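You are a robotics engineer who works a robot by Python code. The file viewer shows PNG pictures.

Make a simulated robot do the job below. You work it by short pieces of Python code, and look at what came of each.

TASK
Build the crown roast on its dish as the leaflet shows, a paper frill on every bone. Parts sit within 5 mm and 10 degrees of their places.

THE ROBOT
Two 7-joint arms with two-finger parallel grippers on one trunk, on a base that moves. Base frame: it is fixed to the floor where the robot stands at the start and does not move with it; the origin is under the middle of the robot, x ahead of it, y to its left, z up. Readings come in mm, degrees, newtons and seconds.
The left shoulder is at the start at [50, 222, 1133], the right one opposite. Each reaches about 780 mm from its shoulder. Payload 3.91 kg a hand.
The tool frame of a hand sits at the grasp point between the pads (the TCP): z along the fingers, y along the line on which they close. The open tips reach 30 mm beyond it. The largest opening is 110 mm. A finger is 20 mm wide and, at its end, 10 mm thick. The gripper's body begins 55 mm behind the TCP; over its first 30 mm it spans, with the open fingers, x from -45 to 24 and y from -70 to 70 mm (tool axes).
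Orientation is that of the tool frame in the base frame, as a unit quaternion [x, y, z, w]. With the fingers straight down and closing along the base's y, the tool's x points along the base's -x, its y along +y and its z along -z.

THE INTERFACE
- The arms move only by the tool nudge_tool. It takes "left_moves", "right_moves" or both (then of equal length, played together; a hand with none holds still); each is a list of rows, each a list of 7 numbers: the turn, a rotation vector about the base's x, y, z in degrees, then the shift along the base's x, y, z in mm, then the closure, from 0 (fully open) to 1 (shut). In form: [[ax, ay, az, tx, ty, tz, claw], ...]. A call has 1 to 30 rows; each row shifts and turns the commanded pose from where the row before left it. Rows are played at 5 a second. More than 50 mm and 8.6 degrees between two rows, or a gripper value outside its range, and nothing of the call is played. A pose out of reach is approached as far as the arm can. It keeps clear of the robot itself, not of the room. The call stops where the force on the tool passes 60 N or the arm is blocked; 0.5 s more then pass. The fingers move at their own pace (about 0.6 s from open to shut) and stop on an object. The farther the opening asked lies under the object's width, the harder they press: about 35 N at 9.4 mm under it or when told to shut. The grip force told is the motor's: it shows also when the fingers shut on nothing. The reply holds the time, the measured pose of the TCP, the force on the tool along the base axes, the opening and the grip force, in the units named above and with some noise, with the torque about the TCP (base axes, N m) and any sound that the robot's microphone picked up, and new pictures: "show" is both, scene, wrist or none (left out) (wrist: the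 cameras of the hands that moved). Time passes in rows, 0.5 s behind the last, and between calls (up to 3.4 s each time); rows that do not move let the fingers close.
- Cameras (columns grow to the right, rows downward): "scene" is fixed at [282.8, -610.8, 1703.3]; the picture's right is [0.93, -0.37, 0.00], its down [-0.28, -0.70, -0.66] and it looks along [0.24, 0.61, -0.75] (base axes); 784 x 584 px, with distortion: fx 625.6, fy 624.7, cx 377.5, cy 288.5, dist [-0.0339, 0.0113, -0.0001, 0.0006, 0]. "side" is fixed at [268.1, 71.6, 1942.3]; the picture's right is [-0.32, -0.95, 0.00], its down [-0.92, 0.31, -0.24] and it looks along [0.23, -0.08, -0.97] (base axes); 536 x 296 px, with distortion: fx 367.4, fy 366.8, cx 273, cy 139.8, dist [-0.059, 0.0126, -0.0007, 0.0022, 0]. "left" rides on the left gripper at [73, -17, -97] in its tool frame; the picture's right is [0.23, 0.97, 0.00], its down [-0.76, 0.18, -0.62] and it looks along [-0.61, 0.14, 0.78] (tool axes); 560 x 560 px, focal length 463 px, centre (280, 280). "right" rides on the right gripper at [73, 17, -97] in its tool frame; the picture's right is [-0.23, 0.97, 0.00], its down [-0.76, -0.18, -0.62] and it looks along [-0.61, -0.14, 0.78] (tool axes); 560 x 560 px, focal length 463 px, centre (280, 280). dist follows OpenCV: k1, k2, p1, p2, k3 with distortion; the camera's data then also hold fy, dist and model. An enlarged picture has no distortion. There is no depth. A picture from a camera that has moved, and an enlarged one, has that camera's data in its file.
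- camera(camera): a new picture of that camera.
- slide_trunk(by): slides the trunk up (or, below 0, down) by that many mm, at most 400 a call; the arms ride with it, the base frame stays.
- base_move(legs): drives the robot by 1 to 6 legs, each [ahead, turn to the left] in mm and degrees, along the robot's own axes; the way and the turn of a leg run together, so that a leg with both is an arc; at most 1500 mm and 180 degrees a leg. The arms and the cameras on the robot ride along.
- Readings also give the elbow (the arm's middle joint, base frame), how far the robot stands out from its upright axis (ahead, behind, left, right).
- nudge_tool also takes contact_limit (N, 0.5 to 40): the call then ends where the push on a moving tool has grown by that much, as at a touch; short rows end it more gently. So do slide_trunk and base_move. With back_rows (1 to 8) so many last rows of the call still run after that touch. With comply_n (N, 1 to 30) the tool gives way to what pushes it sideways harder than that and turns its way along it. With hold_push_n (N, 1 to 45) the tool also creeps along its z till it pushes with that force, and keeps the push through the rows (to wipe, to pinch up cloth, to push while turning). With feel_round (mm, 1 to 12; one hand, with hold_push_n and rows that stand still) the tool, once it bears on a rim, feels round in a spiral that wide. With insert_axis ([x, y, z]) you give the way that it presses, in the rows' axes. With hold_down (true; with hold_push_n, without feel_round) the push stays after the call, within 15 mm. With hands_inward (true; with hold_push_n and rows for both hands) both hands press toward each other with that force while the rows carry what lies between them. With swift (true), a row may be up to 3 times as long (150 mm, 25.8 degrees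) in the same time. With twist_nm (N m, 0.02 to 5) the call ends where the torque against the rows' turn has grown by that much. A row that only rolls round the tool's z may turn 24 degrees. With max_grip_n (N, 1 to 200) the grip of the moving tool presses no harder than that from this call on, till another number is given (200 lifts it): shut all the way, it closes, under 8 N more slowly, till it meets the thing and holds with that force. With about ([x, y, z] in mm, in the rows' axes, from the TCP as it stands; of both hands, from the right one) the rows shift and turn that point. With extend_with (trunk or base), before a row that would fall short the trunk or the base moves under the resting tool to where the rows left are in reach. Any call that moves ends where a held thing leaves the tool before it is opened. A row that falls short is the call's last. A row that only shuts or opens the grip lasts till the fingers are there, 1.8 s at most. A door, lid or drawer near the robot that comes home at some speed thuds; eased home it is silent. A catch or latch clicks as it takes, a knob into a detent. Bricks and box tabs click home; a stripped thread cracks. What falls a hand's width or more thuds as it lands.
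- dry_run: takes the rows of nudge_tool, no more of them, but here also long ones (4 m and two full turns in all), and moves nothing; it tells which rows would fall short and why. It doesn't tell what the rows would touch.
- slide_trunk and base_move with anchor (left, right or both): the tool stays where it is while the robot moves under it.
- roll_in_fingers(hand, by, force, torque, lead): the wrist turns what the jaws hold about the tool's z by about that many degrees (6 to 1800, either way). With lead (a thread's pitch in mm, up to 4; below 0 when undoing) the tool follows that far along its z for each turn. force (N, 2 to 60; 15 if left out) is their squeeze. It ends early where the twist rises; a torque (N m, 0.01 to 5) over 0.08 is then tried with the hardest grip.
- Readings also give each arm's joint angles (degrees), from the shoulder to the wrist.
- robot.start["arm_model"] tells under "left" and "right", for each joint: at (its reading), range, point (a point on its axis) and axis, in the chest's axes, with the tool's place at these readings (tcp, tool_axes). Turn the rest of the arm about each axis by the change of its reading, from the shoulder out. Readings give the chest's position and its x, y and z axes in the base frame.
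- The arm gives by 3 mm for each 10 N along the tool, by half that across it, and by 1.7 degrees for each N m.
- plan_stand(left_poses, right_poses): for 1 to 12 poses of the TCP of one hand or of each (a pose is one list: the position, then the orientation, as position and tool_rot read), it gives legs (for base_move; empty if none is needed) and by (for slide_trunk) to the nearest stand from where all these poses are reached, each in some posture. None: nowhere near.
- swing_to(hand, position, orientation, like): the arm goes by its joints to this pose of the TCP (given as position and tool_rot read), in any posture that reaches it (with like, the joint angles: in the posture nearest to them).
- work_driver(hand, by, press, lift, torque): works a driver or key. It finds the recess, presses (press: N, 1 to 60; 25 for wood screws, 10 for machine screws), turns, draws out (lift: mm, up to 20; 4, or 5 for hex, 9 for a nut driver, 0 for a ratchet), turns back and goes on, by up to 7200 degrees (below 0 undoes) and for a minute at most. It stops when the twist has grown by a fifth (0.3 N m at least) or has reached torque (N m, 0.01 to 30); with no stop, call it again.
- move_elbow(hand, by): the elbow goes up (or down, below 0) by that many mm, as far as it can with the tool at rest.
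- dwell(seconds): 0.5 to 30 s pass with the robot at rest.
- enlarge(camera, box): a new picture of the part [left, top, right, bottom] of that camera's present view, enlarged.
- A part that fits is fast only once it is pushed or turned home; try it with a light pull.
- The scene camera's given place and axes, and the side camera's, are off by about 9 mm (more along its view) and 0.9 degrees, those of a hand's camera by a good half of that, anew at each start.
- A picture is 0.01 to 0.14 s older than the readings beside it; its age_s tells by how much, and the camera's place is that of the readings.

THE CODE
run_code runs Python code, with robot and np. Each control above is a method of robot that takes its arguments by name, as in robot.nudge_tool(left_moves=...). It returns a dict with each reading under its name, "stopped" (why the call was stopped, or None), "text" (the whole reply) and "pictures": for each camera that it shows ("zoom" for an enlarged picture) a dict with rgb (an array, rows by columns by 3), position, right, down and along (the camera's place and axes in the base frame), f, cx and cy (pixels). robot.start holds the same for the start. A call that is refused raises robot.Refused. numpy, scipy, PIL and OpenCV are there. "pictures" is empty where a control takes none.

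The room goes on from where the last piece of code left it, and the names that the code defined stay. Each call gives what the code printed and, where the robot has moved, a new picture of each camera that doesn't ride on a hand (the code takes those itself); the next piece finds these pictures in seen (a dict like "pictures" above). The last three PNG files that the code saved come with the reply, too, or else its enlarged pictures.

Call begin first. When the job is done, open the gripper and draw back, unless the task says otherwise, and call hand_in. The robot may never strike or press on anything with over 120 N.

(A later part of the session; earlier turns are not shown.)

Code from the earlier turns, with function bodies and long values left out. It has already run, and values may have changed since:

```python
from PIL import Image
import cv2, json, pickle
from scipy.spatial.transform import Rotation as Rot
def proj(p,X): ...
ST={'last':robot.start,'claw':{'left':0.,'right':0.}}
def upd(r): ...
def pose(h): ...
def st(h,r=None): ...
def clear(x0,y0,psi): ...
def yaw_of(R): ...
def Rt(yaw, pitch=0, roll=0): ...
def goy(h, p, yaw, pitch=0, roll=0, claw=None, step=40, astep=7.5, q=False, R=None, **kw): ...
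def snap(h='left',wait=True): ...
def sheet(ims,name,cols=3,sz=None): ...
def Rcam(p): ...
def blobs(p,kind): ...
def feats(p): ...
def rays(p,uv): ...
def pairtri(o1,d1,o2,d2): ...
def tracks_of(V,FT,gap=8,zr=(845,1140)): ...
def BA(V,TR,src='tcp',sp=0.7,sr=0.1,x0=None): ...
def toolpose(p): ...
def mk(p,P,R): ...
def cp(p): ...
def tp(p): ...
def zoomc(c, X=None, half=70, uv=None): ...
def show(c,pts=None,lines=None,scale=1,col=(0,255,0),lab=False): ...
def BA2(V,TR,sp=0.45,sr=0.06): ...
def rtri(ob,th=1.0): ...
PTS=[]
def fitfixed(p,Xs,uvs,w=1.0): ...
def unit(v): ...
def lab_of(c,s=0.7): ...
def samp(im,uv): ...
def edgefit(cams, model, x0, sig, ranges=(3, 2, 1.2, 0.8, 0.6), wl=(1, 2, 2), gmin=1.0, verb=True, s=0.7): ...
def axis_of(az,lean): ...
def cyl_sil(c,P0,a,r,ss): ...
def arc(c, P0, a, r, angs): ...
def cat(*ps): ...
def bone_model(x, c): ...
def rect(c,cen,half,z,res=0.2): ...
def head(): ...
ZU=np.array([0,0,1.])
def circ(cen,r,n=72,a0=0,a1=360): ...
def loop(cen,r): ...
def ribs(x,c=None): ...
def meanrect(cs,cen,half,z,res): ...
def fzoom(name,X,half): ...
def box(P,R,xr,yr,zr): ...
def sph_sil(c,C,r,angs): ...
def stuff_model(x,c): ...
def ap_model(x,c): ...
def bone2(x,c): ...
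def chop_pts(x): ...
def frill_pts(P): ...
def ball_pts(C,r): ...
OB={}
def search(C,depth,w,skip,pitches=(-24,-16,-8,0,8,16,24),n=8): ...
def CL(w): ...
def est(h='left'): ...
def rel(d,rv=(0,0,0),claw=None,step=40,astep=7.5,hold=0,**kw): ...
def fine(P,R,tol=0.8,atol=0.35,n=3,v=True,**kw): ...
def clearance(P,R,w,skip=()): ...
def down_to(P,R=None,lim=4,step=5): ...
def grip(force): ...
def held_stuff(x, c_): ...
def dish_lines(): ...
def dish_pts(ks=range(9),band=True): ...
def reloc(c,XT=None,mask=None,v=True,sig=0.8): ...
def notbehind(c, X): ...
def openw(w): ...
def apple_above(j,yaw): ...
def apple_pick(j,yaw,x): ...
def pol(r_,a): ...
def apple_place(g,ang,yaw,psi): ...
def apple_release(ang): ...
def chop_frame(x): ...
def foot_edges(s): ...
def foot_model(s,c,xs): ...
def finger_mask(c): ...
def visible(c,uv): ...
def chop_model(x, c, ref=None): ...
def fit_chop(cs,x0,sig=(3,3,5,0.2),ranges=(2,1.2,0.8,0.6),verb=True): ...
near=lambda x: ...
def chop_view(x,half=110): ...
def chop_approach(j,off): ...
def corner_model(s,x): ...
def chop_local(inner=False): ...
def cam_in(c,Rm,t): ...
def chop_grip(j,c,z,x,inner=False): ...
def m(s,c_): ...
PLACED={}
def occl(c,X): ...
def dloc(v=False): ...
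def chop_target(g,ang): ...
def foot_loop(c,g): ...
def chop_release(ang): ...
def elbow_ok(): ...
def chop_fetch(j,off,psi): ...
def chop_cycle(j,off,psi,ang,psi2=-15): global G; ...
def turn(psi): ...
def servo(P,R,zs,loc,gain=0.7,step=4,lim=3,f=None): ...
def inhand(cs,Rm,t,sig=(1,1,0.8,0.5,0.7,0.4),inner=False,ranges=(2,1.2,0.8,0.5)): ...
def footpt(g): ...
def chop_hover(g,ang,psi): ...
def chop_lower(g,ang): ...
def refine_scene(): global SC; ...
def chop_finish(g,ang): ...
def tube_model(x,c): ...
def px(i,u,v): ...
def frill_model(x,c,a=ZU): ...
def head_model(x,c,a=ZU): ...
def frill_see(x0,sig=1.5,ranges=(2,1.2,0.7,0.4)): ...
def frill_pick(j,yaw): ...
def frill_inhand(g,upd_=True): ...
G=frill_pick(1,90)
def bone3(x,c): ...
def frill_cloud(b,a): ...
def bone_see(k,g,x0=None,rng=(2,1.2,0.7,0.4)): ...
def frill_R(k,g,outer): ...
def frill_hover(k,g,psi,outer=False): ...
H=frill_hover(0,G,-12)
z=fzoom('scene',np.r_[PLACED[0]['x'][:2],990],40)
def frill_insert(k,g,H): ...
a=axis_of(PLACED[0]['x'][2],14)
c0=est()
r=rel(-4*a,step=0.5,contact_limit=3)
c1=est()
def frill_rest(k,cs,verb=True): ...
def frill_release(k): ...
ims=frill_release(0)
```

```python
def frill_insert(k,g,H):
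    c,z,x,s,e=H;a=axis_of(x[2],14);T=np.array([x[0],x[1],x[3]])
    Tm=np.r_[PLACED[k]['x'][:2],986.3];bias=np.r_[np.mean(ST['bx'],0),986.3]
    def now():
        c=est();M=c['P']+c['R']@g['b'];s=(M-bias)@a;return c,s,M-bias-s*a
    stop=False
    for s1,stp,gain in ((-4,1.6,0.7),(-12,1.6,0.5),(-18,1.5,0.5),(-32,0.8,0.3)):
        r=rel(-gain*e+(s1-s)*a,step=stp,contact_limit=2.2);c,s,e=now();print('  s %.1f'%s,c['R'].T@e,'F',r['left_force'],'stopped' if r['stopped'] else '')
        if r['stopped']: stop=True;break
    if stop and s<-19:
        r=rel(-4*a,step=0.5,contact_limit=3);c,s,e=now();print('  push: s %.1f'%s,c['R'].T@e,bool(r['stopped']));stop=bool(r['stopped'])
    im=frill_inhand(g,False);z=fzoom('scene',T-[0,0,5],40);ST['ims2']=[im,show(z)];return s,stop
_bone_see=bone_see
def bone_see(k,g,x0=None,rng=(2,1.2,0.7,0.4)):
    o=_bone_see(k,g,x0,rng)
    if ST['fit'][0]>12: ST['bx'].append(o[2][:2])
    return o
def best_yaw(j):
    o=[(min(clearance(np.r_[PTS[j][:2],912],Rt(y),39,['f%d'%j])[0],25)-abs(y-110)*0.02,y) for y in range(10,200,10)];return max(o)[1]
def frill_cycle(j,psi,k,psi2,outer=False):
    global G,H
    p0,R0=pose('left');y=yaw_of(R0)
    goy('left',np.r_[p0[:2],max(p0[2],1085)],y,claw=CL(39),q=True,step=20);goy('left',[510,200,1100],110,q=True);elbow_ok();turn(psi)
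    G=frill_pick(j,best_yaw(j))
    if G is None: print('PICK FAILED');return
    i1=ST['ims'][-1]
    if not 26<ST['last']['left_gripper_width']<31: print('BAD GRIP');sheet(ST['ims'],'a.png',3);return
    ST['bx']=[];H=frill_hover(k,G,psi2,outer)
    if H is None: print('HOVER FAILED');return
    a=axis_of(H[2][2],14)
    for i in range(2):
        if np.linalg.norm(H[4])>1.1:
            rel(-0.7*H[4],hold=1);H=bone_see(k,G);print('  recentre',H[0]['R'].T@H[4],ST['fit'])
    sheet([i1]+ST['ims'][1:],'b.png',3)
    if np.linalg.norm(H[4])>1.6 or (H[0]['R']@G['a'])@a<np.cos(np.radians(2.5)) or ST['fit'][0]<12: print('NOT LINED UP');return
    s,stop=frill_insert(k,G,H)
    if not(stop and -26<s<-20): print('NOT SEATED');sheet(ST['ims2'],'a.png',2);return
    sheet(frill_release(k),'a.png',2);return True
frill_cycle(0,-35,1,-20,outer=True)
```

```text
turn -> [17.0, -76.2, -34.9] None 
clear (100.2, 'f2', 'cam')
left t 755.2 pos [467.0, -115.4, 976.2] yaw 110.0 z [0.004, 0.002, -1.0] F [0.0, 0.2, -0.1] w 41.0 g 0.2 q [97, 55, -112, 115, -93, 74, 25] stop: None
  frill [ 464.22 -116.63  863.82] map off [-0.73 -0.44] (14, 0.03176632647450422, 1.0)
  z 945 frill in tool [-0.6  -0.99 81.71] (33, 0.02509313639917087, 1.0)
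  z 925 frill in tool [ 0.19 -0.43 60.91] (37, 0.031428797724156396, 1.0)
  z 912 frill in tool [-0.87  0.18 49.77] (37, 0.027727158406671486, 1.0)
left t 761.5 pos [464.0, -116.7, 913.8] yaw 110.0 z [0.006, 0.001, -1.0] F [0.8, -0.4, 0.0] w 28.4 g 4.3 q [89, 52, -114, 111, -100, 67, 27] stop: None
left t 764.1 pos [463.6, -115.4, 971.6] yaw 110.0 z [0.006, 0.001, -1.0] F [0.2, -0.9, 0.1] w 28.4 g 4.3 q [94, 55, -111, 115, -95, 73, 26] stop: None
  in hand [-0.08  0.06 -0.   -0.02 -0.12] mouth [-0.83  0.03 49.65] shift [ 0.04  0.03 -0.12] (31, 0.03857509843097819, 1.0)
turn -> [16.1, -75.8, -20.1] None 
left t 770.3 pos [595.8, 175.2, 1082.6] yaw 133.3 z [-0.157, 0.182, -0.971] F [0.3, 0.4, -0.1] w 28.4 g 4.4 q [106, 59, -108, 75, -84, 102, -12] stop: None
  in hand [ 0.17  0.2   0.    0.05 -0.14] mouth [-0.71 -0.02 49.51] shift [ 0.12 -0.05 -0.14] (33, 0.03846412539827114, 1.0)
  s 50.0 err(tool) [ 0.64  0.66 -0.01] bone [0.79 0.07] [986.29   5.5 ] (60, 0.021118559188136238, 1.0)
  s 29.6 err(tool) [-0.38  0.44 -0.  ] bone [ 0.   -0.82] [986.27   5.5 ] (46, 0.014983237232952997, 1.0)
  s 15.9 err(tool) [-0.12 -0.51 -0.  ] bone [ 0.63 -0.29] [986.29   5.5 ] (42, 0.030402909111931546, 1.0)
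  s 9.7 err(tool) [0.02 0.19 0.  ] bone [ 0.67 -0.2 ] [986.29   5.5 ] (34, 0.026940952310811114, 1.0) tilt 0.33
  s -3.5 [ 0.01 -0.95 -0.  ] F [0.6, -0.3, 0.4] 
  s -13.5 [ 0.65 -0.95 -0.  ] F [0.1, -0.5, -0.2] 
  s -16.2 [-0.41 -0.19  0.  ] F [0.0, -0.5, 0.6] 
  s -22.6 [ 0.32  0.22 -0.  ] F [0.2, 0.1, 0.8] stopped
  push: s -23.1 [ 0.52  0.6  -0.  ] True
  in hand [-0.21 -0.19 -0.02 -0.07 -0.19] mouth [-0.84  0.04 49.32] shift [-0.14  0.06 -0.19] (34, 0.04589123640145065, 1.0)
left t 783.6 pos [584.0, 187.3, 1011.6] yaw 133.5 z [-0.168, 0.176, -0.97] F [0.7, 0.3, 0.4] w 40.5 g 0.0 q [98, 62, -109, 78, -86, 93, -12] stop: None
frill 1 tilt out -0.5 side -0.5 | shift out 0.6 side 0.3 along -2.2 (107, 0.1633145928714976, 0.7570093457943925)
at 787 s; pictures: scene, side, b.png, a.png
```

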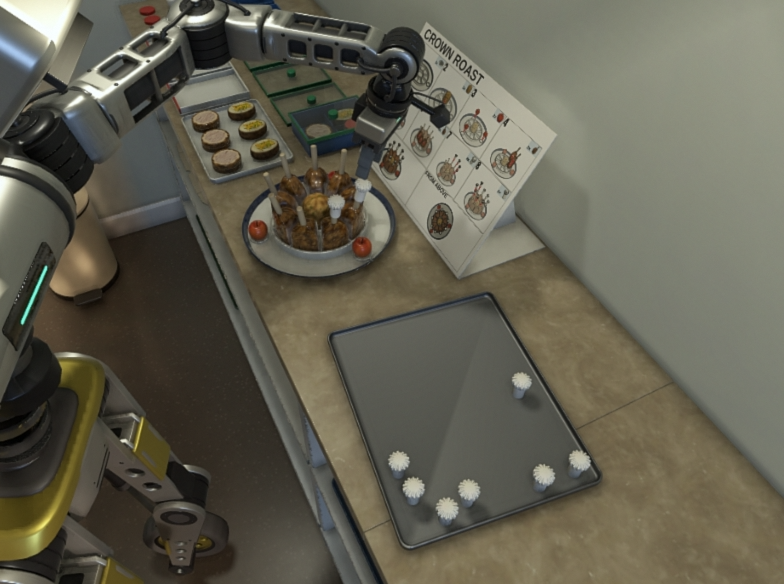

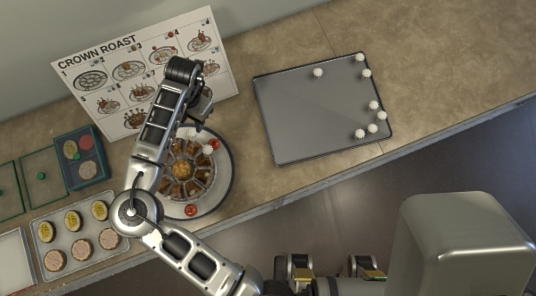

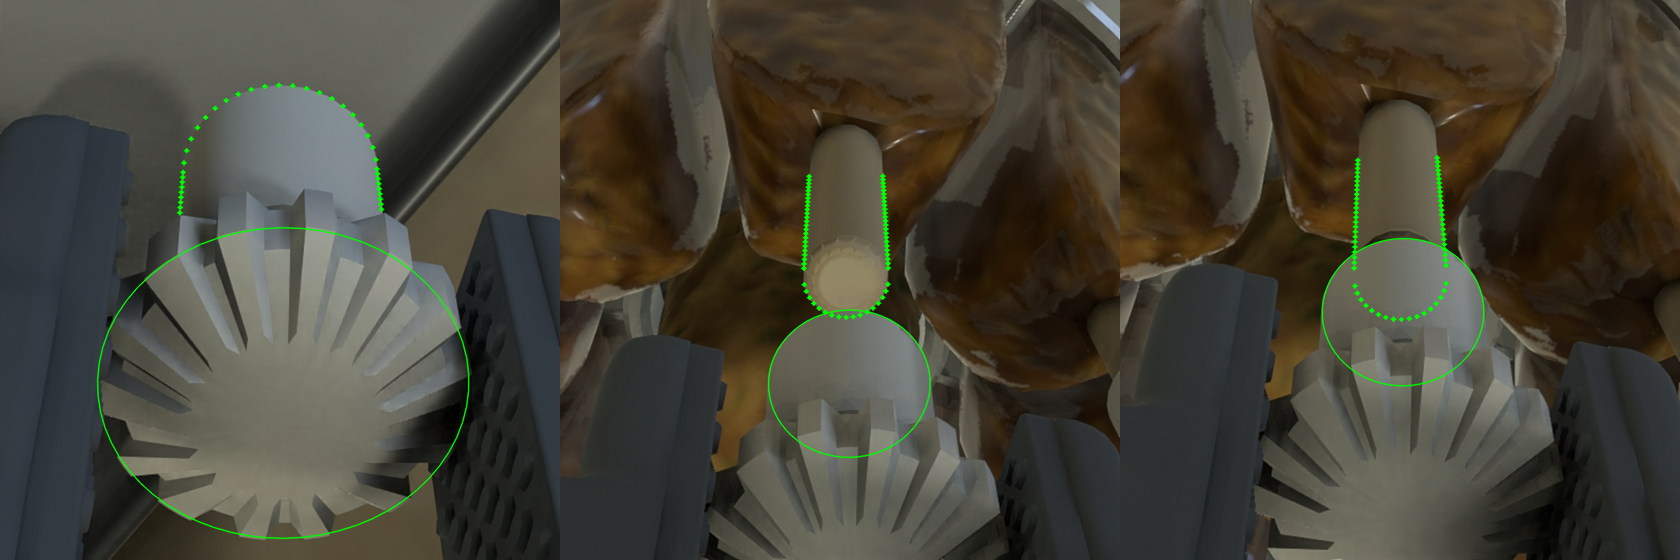

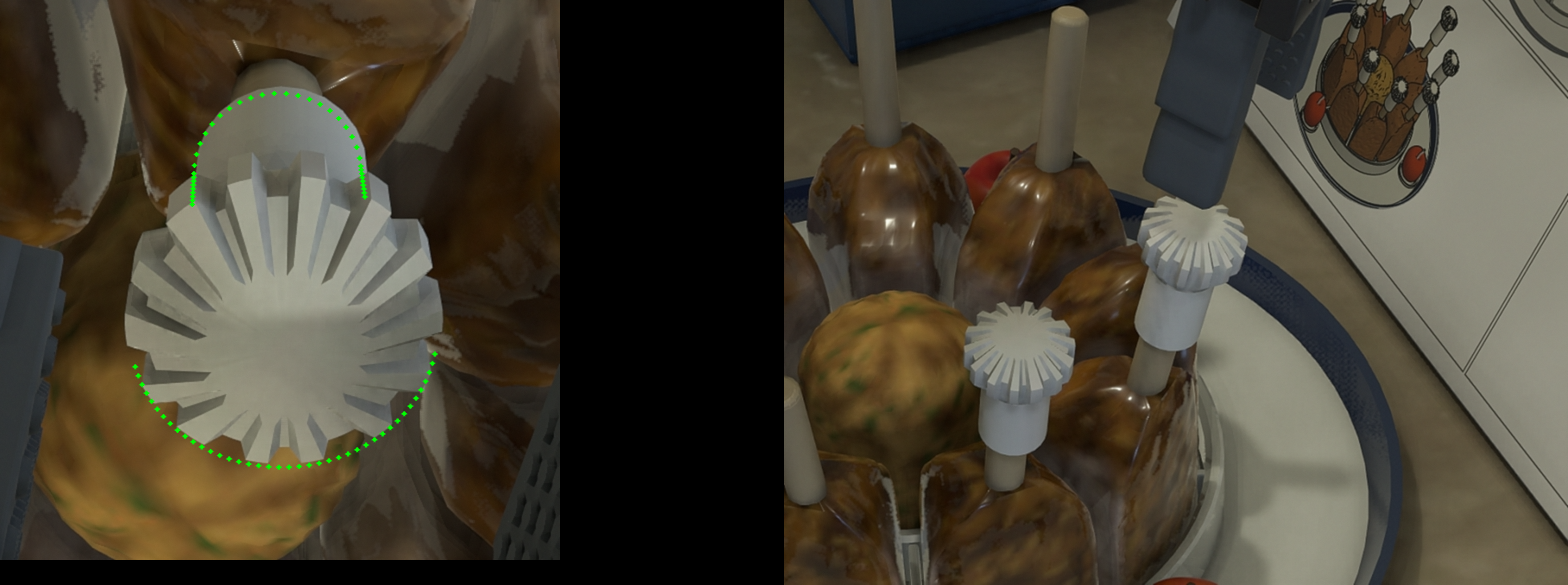

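```python
frill_cycle(8,-58,2,-26,outer=True)
```

```text
turn -> [13.9, -75.1, -57.4] None 
clear (94.7, 'f7', 'cam')
left t 795.2 pos [677.5, -215.3, 972.9] yaw 109.8 z [0.003, 0.0, -1.0] F [-0.4, -0.4, 0.0] w 38.7 g 0.1 q [87, 66, -101, 70, -86, 77, -8] stop: None
  frill [ 677.11 -213.48  863.79] map off [-0.86  0.43] (22, 0.025513452237754308, 1.0)
  z 945 frill in tool [-0.26 -0.54 81.01] (26, 0.01725841832883075, 1.0)
  z 925 frill in tool [ 0.47  0.4  61.47] (31, 0.0173504786925559, 1.0)
  z 912 frill in tool [-1.08  0.19 48.55] (38, 0.018404013846937482, 1.0)
left t 801.3 pos [678.2, -213.5, 912.4] yaw 109.8 z [0.003, -0.002, -1.0] F [-0.3, 0.5, 0.0] w 27.7 g 3.8 q [79, 62, -102, 65, -86, 69, -10] stop: None
left t 803.8 pos [677.9, -213.2, 973.7] yaw 109.8 z [0.003, -0.002, -1.0] F [0.2, 0.4, 0.3] w 27.7 g 4.1 q [86, 66, -100, 70, -87, 77, -8] stop: None
  in hand [ 0.08  0.57  0.01  0.02 -0.13] mouth [-0.72 -0.03 48.41] shift [ 0.35 -0.03 -0.13] (37, 0.03502922925844856, 1.0)
turn -> [14.0, -76.8, -25.8] None 
left t 811.4 pos [628.4, 248.3, 1082.8] yaw 173.4 z [-0.245, 0.026, -0.969] F [0.0, 0.2, -0.3] w 27.7 g 3.9 q [98, 68, -96, 55, -86, 107, 7] stop: None
  in hand [ 0.01  0.09  0.01 -0.01 -0.12] mouth [-0.66 -0.05 48.29] shift [ 0.06 -0.02 -0.12] (37, 0.028731558041505834, 1.0)
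  s 51.3 err(tool) [-1.74 -0.12  0.01] bone [0.11 0.73] [986.33   5.51] (62, 0.01400775882651719, 1.0)
  s 30.3 err(tool) [-0.9  0.9  0. ] bone [0.5 1.3] [986.29   5.5 ] (56, 0.01166178845999551, 1.0)
  s 17.8 err(tool) [ 0.69  0.63 -0.  ] bone [ 0.61 -0.04] [986.29   5.5 ] (45, 0.005498885653455426, 1.0)
  s 8.3 err(tool) [ 0.18 -0.41 -0.  ] bone [1.   0.85] [986.28   5.51] (33, 0.007737677024360729, 0.9696969696969697) tilt 0.20
  s -2.9 [-1.13  1.43  0.01] F [0.2, 0.1, -0.9] 
  s -13.3 [-0.    0.24 -0.  ] F [-1.0, 0.5, 0.4] 
  s -16.8 [ 1.02 -0.04 -0.01] F [-0.5, -0.6, -0.4] 
  s -22.9 [-0.22 -0.08  0.  ] F [-0.3, -0.7, -0.8] stopped
  push: s -23.4 [ 0.95  0.74 -0.01] True
  in hand [ 0.    0.56 -0.01  0.   -0.19] mouth [-0.34 -0.05 48.1 ] shift [ 0.32 -0.   -0.19] (36, 0.04996292062076377, 1.0)
left t 824.7 pos [612.8, 248.8, 1010.2] yaw 173.5 z [-0.251, 0.032, -0.968] F [0.5, -0.3, 0.1] w 39.8 g 0.1 q [90, 71, -100, 61, -83, 96, 9] stop: None
frill 2 tilt out -2.0 side 0.0 | shift out -0.7 side -0.6 along -2.3 (155, 0.10361422129108072, 0.8903225806451613)
at 828 s; pictures: scene, side, b.png, a.png
```

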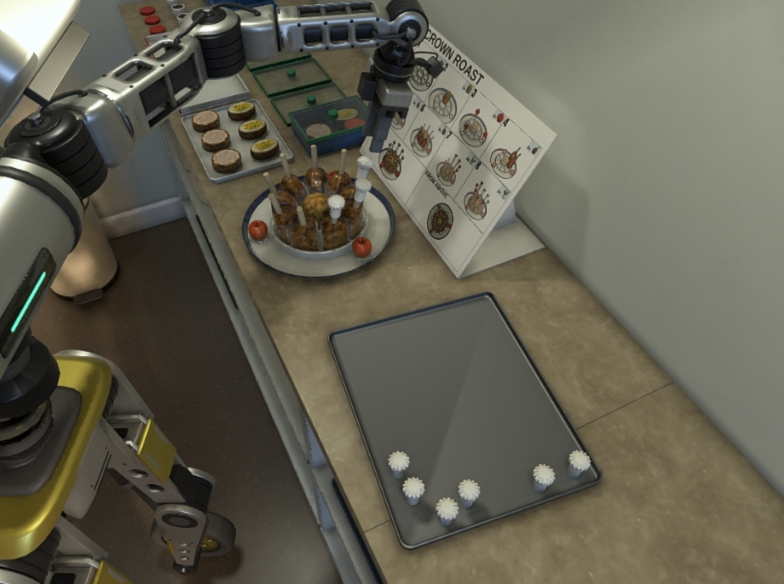

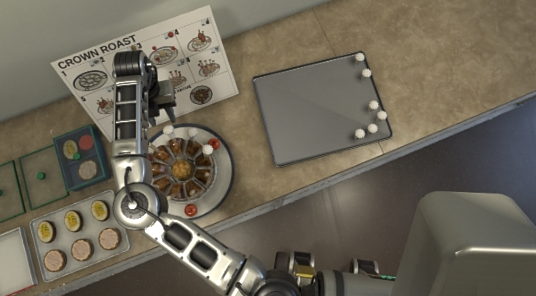

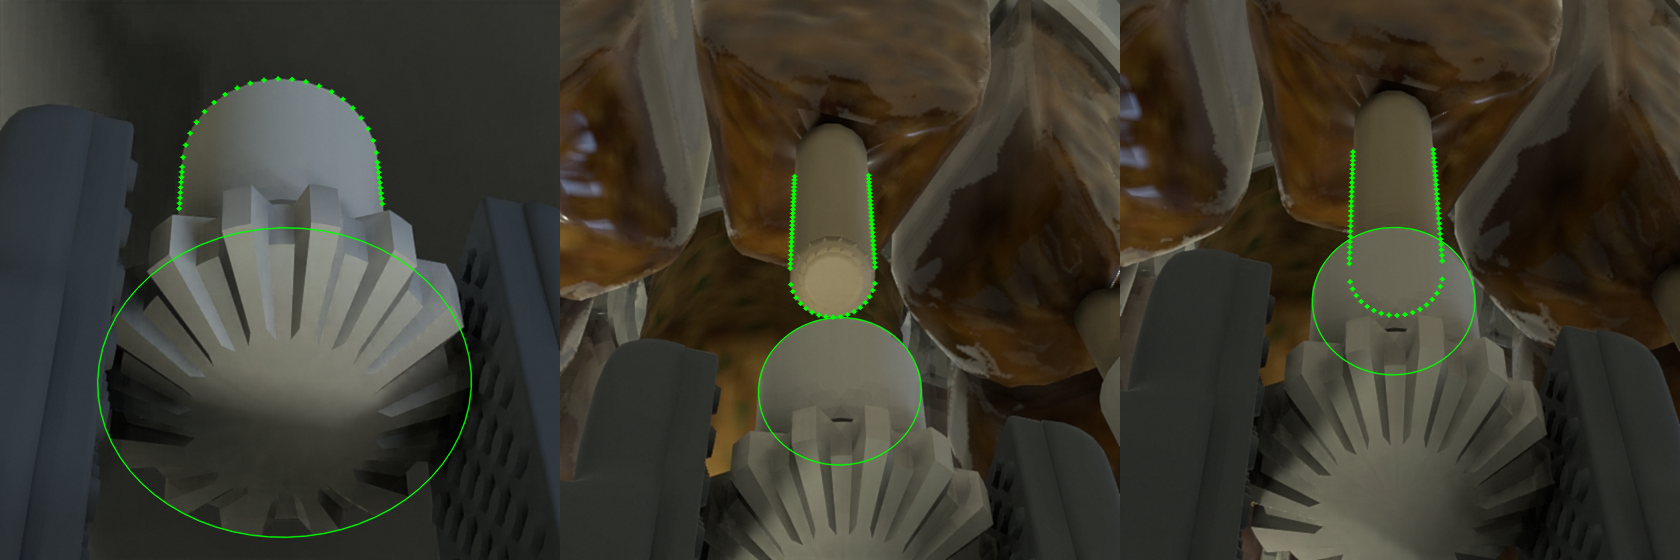

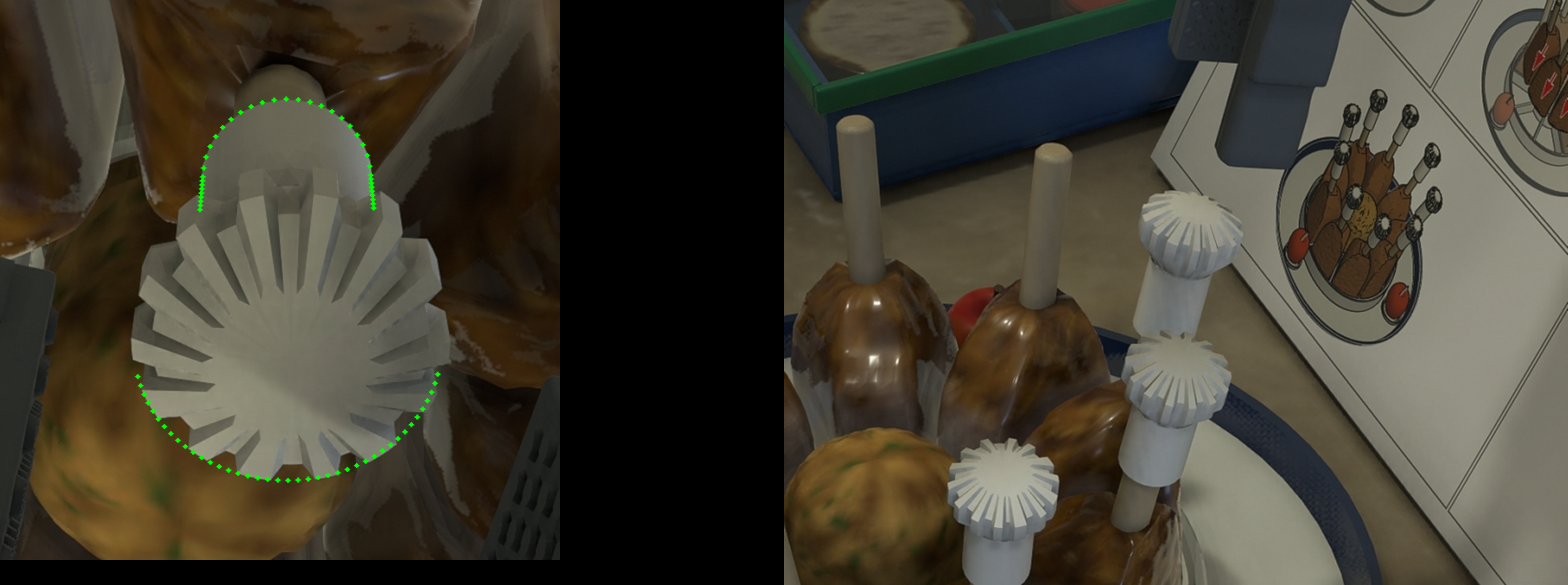

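```python
frill_cycle(7,-73,3,-28)
```

```text
turn -> [14.5, -75.5, -72.3] None 
clear (27.8, 'f6', 'fing')
left t 838.8 pos [685.3, -358.0, 974.6] yaw 160.1 z [0.004, -0.001, -1.0] F [-0.3, -0.3, 0.1] w 39.8 g 0.1 q [79, 64, -88, 53, -89, 81, 42] stop: None
  frill [ 684.32 -354.96  863.81] map off [0.28 2.15] (21, 0.038254224766477656, 1.0)
  z 945 frill in tool [ 0.17 -0.11 79.58] (30, 0.04208746157625074, 1.0)
  z 925 frill in tool [ 0.25  0.03 61.2 ] (28, 0.013420589545844831, 1.0)
  z 912 frill in tool [ 0.39  0.26 48.41] (29, 0.016817107590096293, 1.0)
left t 845.2 pos [684.8, -355.0, 912.7] yaw 160.1 z [0.004, -0.001, -1.0] F [0.5, -1.0, 0.2] w 28.6 g 4.3 q [71, 60, -88, 48, -87, 73, 39] stop: None
left t 847.8 pos [685.9, -354.9, 974.7] yaw 160.1 z [0.004, -0.001, -1.0] F [-0.5, -0.6, -0.1] w 28.6 g 4.6 q [78, 64, -87, 54, -90, 81, 42] stop: None
  in hand [-0.14 -1.98 -0.09 -0.18 -0.12] mouth [-0.88 -0.09 48.27] shift [-1.27 -0.09 -0.15] (38, 0.02572906685875085, 1.0)
turn -> [14.8, -74.4, -27.7] None 
left t 861.9 pos [611.8, 322.9, 1080.2] yaw 32.9 z [-0.237, -0.15, -0.96] F [0.0, -0.1, 0.1] w 28.6 g 4.2 q [85, 77, -77, 46, -89, 109, -150] stop: None
  in hand [-0.24  0.21 -0.03 -0.13 -0.11] mouth [-0.79 -0.08 48.16] shift [ 0.09  0.01 -0.11] (34, 0.02719320668935797, 1.0)
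  s 49.7 err(tool) [-0.11 -1.09 -0.01] bone [0.15 0.72] [986.18   5.47] (55, 0.017998968574280592, 1.0)
  s 28.8 err(tool) [ 1.08 -0.24  0.04] bone [1.16 1.59] [986.34   5.5 ] (44, 0.02346315594553361, 1.0)
  s 19.4 err(tool) [-0.09 -0.25 -0.  ] bone [1.26 0.5 ] [986.28   5.49] (43, 0.032168686671585976, 1.0)
  s 8.0 err(tool) [1.04 0.83 0.03] bone [0.05 1.28] [986.29   5.49] (27, 0.016785908792043714, 1.0) tilt 0.13
  recentre [0.43 0.01 0.01] (31, 0.017349196428450616, 1.0)
  s -4.7 [-1.4  -0.42 -0.05] F [-0.2, 0.3, -0.1] 
  s -12.0 [-0.63  0.06 -0.02] F [-0.9, -0.5, -0.8] 
  s -18.5 [-0.84 -0.01 -0.03] F [-0.2, -0.6, 0.3] 
  s -21.9 [0.13 0.61 0.  ] F [0.2, 0.5, 0.6] stopped
  push: s -22.1 [ 0.01  0.66 -0.  ] True
  in hand [ 0.   -0.78 -0.04  0.01 -0.03] mouth [-1.28 -0.08 48.12] shift [-0.5   0.01 -0.04] (28, 0.014199162013624532, 1.0)
left t 875.8 pos [595.9, 316.1, 1012.8] yaw 33.3 z [-0.226, -0.156, -0.961] F [-0.7, 0.2, 0.8] w 40.4 g 0.0 q [73, 81, -79, 54, -79, 97, -146] stop: None
frill 3 tilt out 1.2 side 0.4 | shift out 1.6 side 0.8 along 0.4 (136, 0.05695260369996976, 0.8970588235294118)
at 881 s; pictures: scene, side, b.png, a.png
```

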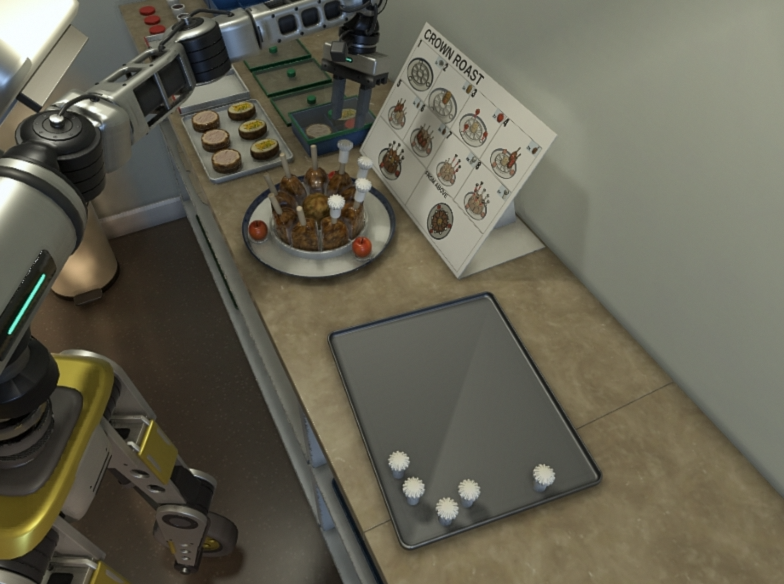

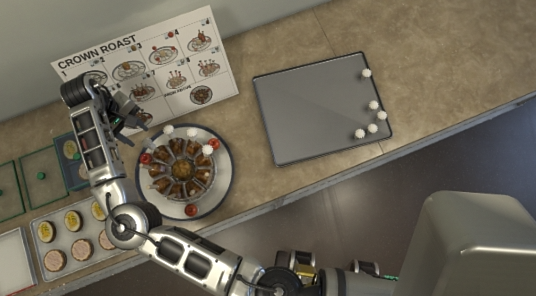

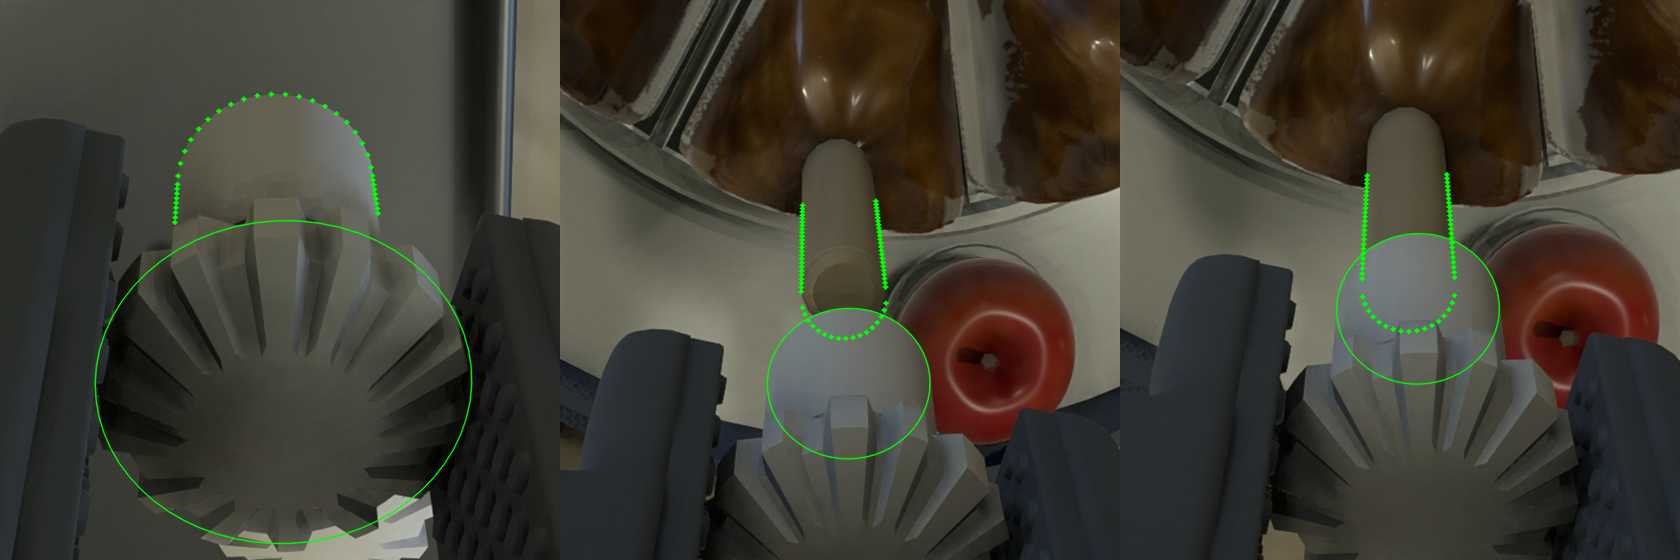

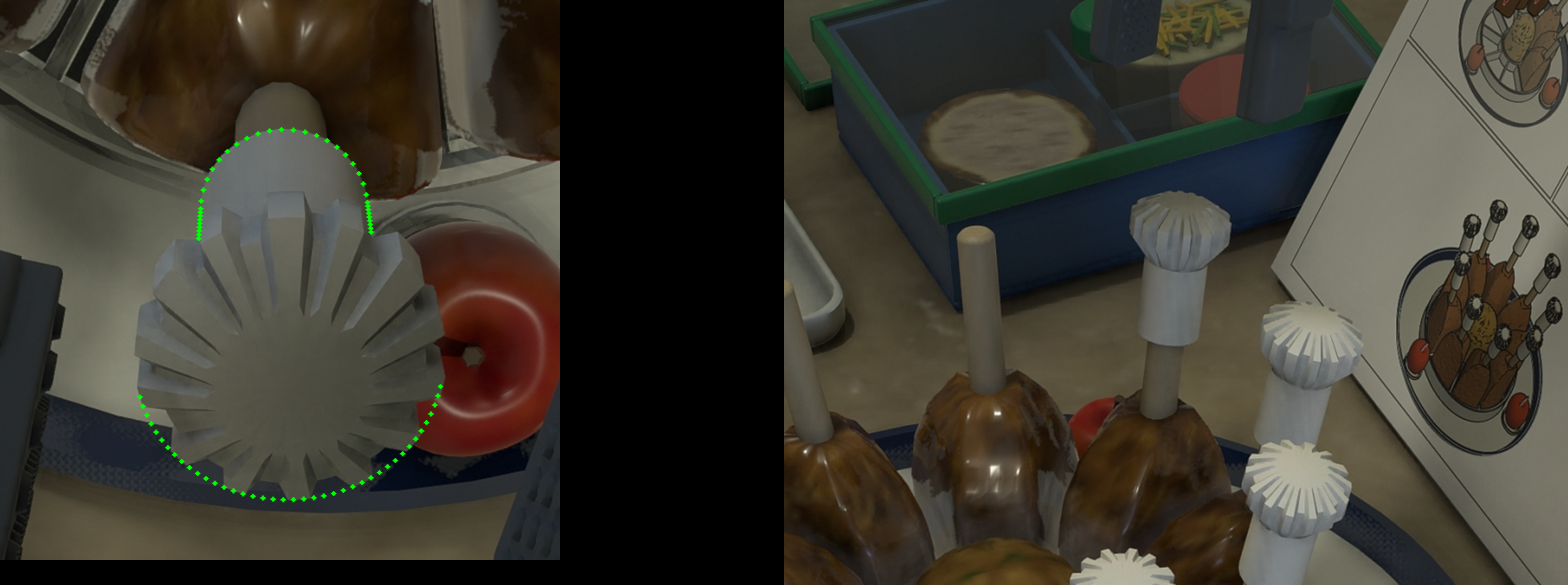

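```python
frill_cycle(6,-68,4,-18)
```

```text
turn -> [13.5, -75.6, -67.4] None 
clear (56.5, 'f5', 'fing')
left t 892.3 pos [629.0, -357.7, 975.8] yaw 109.8 z [0.001, 0.002, -1.0] F [0.6, -0.2, 0.5] w 39.0 g 0.0 q [59, 57, -53, 67, -109, 93, 2] stop: None
  frill [ 627.92 -353.87  863.8 ] map off [0.09 3.41] (21, 0.03518768825068132, 0.9047619047619048)
  z 945 frill in tool [-0.05 -1.02 81.4 ] (32, 0.03564207776857389, 1.0)
  z 925 frill in tool [-1.09 -0.02 60.33] (31, 0.03684523171859369, 1.0)
  z 912 frill in tool [ 0.55  0.17 49.18] (33, 0.044963438930135, 1.0)
left t 898.8 pos [629.2, -353.8, 912.9] yaw 110.0 z [-0.003, -0.0, -1.0] F [-0.6, 0.4, 0.3] w 27.8 g 4.5 q [53, 55, -54, 64, -110, 85, 1] stop: None
left t 901.3 pos [629.0, -352.8, 973.6] yaw 110.2 z [-0.001, -0.002, -1.0] F [-0.4, -0.5, -0.8] w 27.8 g 5.2 q [58, 58, -53, 68, -108, 93, 2] stop: None
  in hand [ 0.51  0.33  0.02 -0.1  -0.16] mouth [ 0.76 -0.4  49.02] shift [ 0.21 -0.4  -0.16] (37, 0.03256147484848299, 1.0)
turn -> [16.9, -72.4, -19.0] None 
left t 913.8 pos [548.1, 366.8, 1081.6] yaw 72.8 z [-0.088, -0.225, -0.97] F [-0.7, -0.6, -0.3] w 27.8 g 4.7 q [127, 82, -128, 63, -72, 96, -108] stop: None
  in hand [-0.04 -0.01  0.04 -0.03 -0.13] mouth [ 0.79 -0.41 48.89] shift [ 0.03 -0.01 -0.13] (38, 0.042601212856223876, 1.0)
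  s 48.9 err(tool) [ 1.3  -0.71 -0.02] bone [-0.17 -0.36] [986.24   5.49] (61, 0.008522091818815355, 1.0)
  s 30.3 err(tool) [-0.36 -0.03  0.  ] bone [0.11 0.42] [986.08   5.46] (54, 0.024013066104660717, 1.0)
  s 16.5 err(tool) [ 0.66 -0.63 -0.01] bone [0.26 0.6 ] [986.29   5.5 ] (40, 0.009514055252818735, 1.0)
  s 10.4 err(tool) [-0.5   0.41  0.01] bone [0.45 1.16] [986.28   5.49] (37, 0.010645213343655495, 1.0) tilt 0.21
  s -3.6 [0.6 0.4 0. ] F [0.5, 0.1, 0.6] 
  s -12.5 [1.32 0.72 0.  ] F [0.5, -0.1, -0.3] 
  s -17.4 [-0.41  1.3   0.01] F [0.2, 0.2, -0.4] 
  s -22.8 [-0.94 -0.05  0.  ] F [0.4, 0.5, 1.1] stopped
  push: s -23.0 [-0.59 -0.84 -0.01] True
  in hand [-0.34 -0.18 -0.04  0.01 -0.07] mouth [ 0.65 -0.2  48.82] shift [-0.14  0.21 -0.06] (32, 0.032665871889250686, 1.0)
left t 926.8 pos [544.2, 352.2, 1011.1] yaw 72.9 z [-0.078, -0.225, -0.971] F [-1.0, 0.5, 0.2] w 40.1 g 0.0 q [120, 84, -131, 68, -70, 86, -107] stop: None
frill 4 tilt out -0.6 side -0.1 | shift out 0.2 side -1.0 along 1.8 (159, 0.11133554467412787, 0.9433962264150944)
at 931 s; pictures: scene, side, b.png, a.png
```

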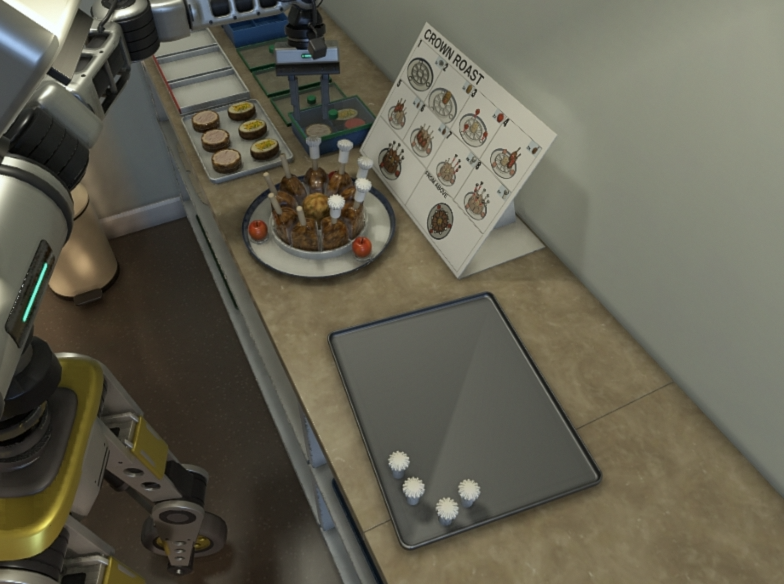

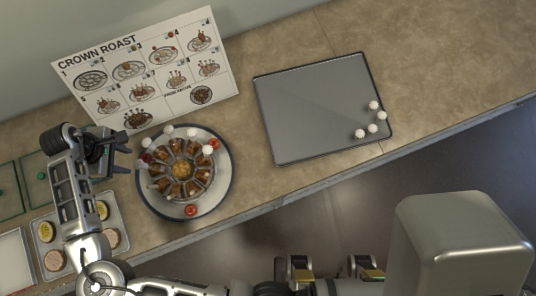

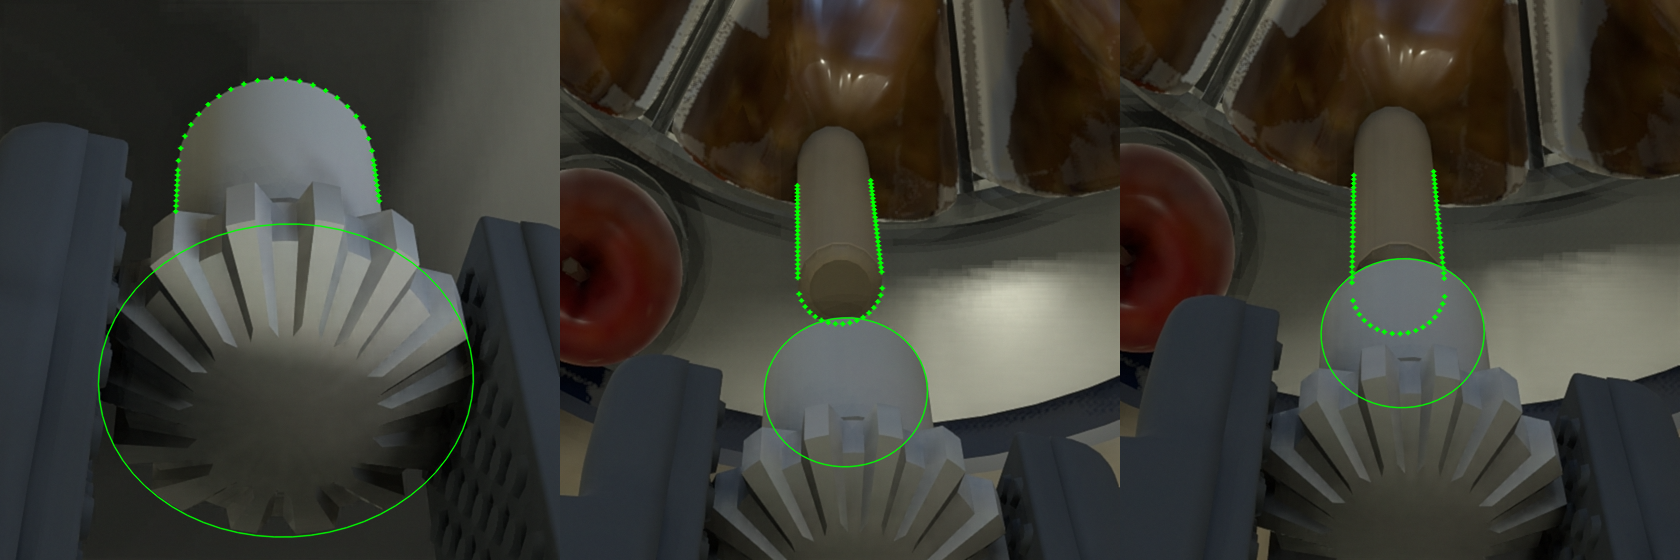

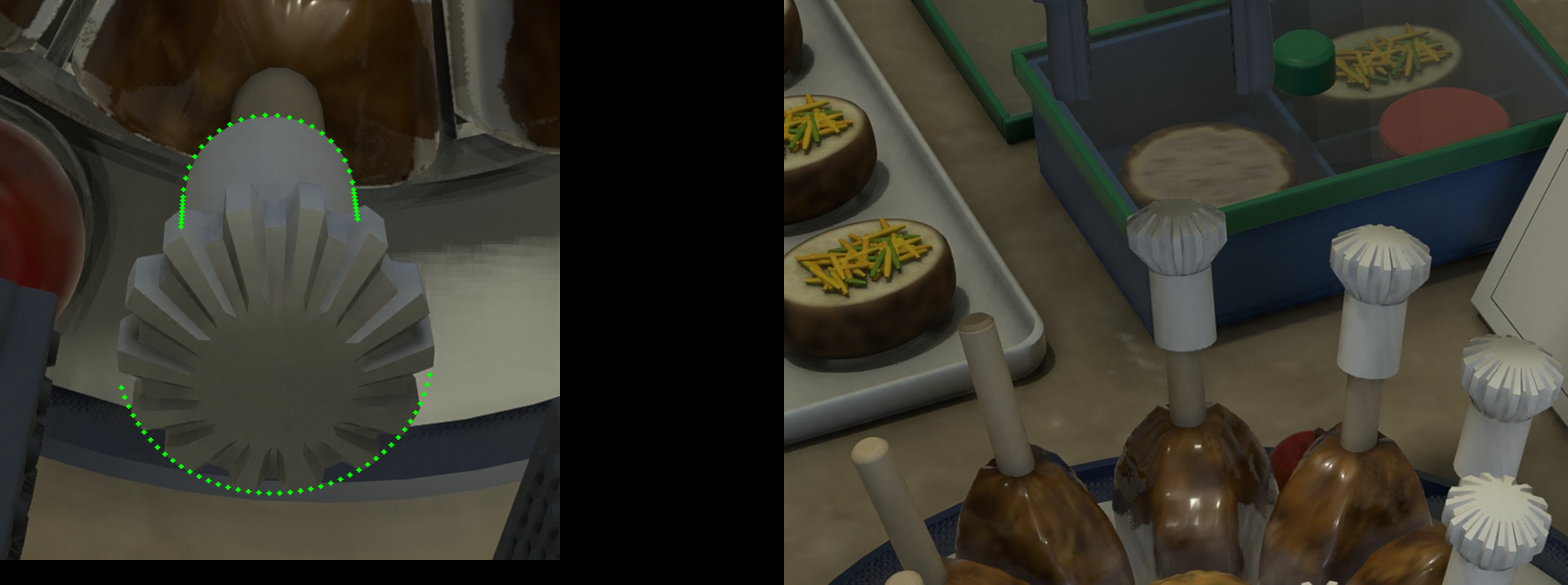

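```python
def frill_insert(k,g,H):
    c,z,x,s,e=H;a=axis_of(x[2],14);T=np.array([x[0],x[1],x[3]])
    bias=np.r_[np.mean(ST['bx'],0)-0.45*(PLACED[k]['x'][:2]-pol(90,274.44+40*k)),986.3]
    def now():
        c=est();M=c['P']+c['R']@g['b'];s=(M-bias)@a;return c,s,M-bias-s*a
    stop=False
    for s1,stp,gain in ((-4,1.6,0.7),(-12,1.6,0.5),(-18,1.5,0.5),(-32,0.8,0.3)):
        r=rel(-gain*e+(s1-s)*a,step=stp,contact_limit=2.2);c,s,e=now();print('  s %.1f'%s,c['R'].T@e,'F',r['left_force'],'stopped' if r['stopped'] else '')
        if r['stopped']: stop=True;break
    if stop and s<-19:
        r=rel(-4*a-0.3*e,step=0.5,contact_limit=3);c,s,e=now();print('  push: s %.1f'%s,c['R'].T@e,bool(r['stopped']));stop=bool(r['stopped'])
    im=frill_inhand(g,False);z=fzoom('scene',T-[0,0,5],40);ST['ims2']=[im,show(z)];return s,stop
def elbow_ok():
    for i in range(2):
        q=ST['last']['left_joint angles']
        if q[2]>-83: upd(robot.move_elbow(hand='left',by=float(min(40,(q[2]+90)*1.6))))
        elif q[2]<-122: upd(robot.move_elbow(hand='left',by=-20.))
_fp=frill_pick
def frill_pick(j,yaw):
    goy('left',np.r_[PTS[j][:2],1085],yaw,q=True);elbow_ok();g=_fp(j,yaw);print('  elbow',ST['last']['left_elbow']);return g
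frill_cycle(5,-58,5,-6)
```

```text
turn -> [9.8, -74.7, -58.0] None 
clear (19.7, 'f4', 'fing')
left t 939.2 pos [526.0, -335.1, 974.5] yaw 20.3 z [-0.002, -0.0, -1.0] F [0.7, 0.3, -0.1] w 39.8 g 0.0 q [97, 50, -115, 87, -84, 71, -66] stop: None
  frill [ 525.81 -334.8   863.82] map off [1.76 0.94] (23, 0.032787009482050836, 1.0)
  z 945 frill in tool [-0.58  0.37 81.32] (34, 0.01441219665039395, 1.0)
  z 925 frill in tool [-0.98  0.63 61.68] (36, 0.017973919137787064, 1.0)
  z 912 frill in tool [-0.4   1.49 49.45] (36, 0.013945545278347238, 1.0)
  frill in tool [-0.77 -0.05 49.77]
left t 946.5 pos [524.6, -334.6, 913.8] yaw 20.0 z [-0.002, 0.002, -1.0] F [-0.4, -0.4, -0.2] w 27.5 g 4.8 q [90, 47, -116, 82, -87, 64, -67] stop: None
left t 949.0 pos [522.5, -333.3, 973.1] yaw 20.0 z [-0.002, 0.002, -1.0] F [-0.8, -0.1, 0.2] w 27.6 g 4.3 q [100, 49, -118, 88, -82, 71, -66] stop: None
  in hand [ 0.47  0.3   0.   -0.04 -0.11] mouth [-0.59 -0.32 49.66] shift [ 0.18 -0.32 -0.11] (36, 0.02721156475020913, 1.0)
  elbow [521.5, -65.6, 1258.2]
turn -> [13.3, -74.5, -6.5] None 
left t 956.5 pos [470.2, 365.3, 1083.7] yaw 113.2 z [0.08, -0.222, -0.972] F [0.1, -0.4, -0.3] w 27.6 g 4.9 q [115, 84, -112, 86, -76, 87, -59] stop: None
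  in hand [ 0.    0.02  0.01  0.03 -0.08] mouth [-0.57 -0.3  49.58] shift [ 0.02  0.02 -0.08] (36, 0.022350908222509267, 1.0)
  s 49.8 err(tool) [-1.23 -0.05  0.01] bone [-0.19  0.34] [986.23   5.48] (58, 0.024196437780336186, 1.0)
  s 29.4 err(tool) [-0.61 -0.11  0.  ] bone [0.28 0.17] [986.13   5.47] (54, 0.020804173701701553, 1.0)
  s 17.2 err(tool) [ 1.02 -0.82 -0.02] bone [-0.96  0.75] [986.28   5.49] (45, 0.012897121219333079, 1.0)
  s 9.2 err(tool) [ 0.14 -0.03 -0.  ] bone [-0.5   0.63] [986.29   5.5 ] (35, 0.02592414633876277, 1.0) tilt 0.31
  s -2.5 [-1.04 -0.62 -0.  ] F [0.7, -0.3, 1.0] 
  s -12.3 [ 1.17  0.38 -0.  ] F [-0.1, 0.7, 1.4] 
  s -17.1 [-0.45  0.44  0.01] F [0.6, 0.9, -0.4] 
  s -22.7 [0.   0.91 0.01] F [0.4, -0.3, -0.1] stopped
  push: s -23.6 [0.7  0.61 0.  ] True
  in hand [ 0.29 -0.4  -0.04  0.01 -0.12] mouth [-0.86 -0.46 49.46] shift [-0.28 -0.16 -0.12] (34, 0.0348903945444502, 1.0)
left t 969.5 pos [476.2, 345.5, 1012.6] yaw 112.7 z [0.081, -0.223, -0.972] F [-0.1, 0.1, 0.5] w 39.9 g 0.1 q [106, 82, -116, 88, -75, 73, -59] stop: None
frill 5 tilt out 1.2 side 0.2 | shift out 0.1 side 1.1 along -0.5 (149, 0.07141828076700524, 0.8389261744966443)
at 973 s; pictures: scene, side, b.png, a.png
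```

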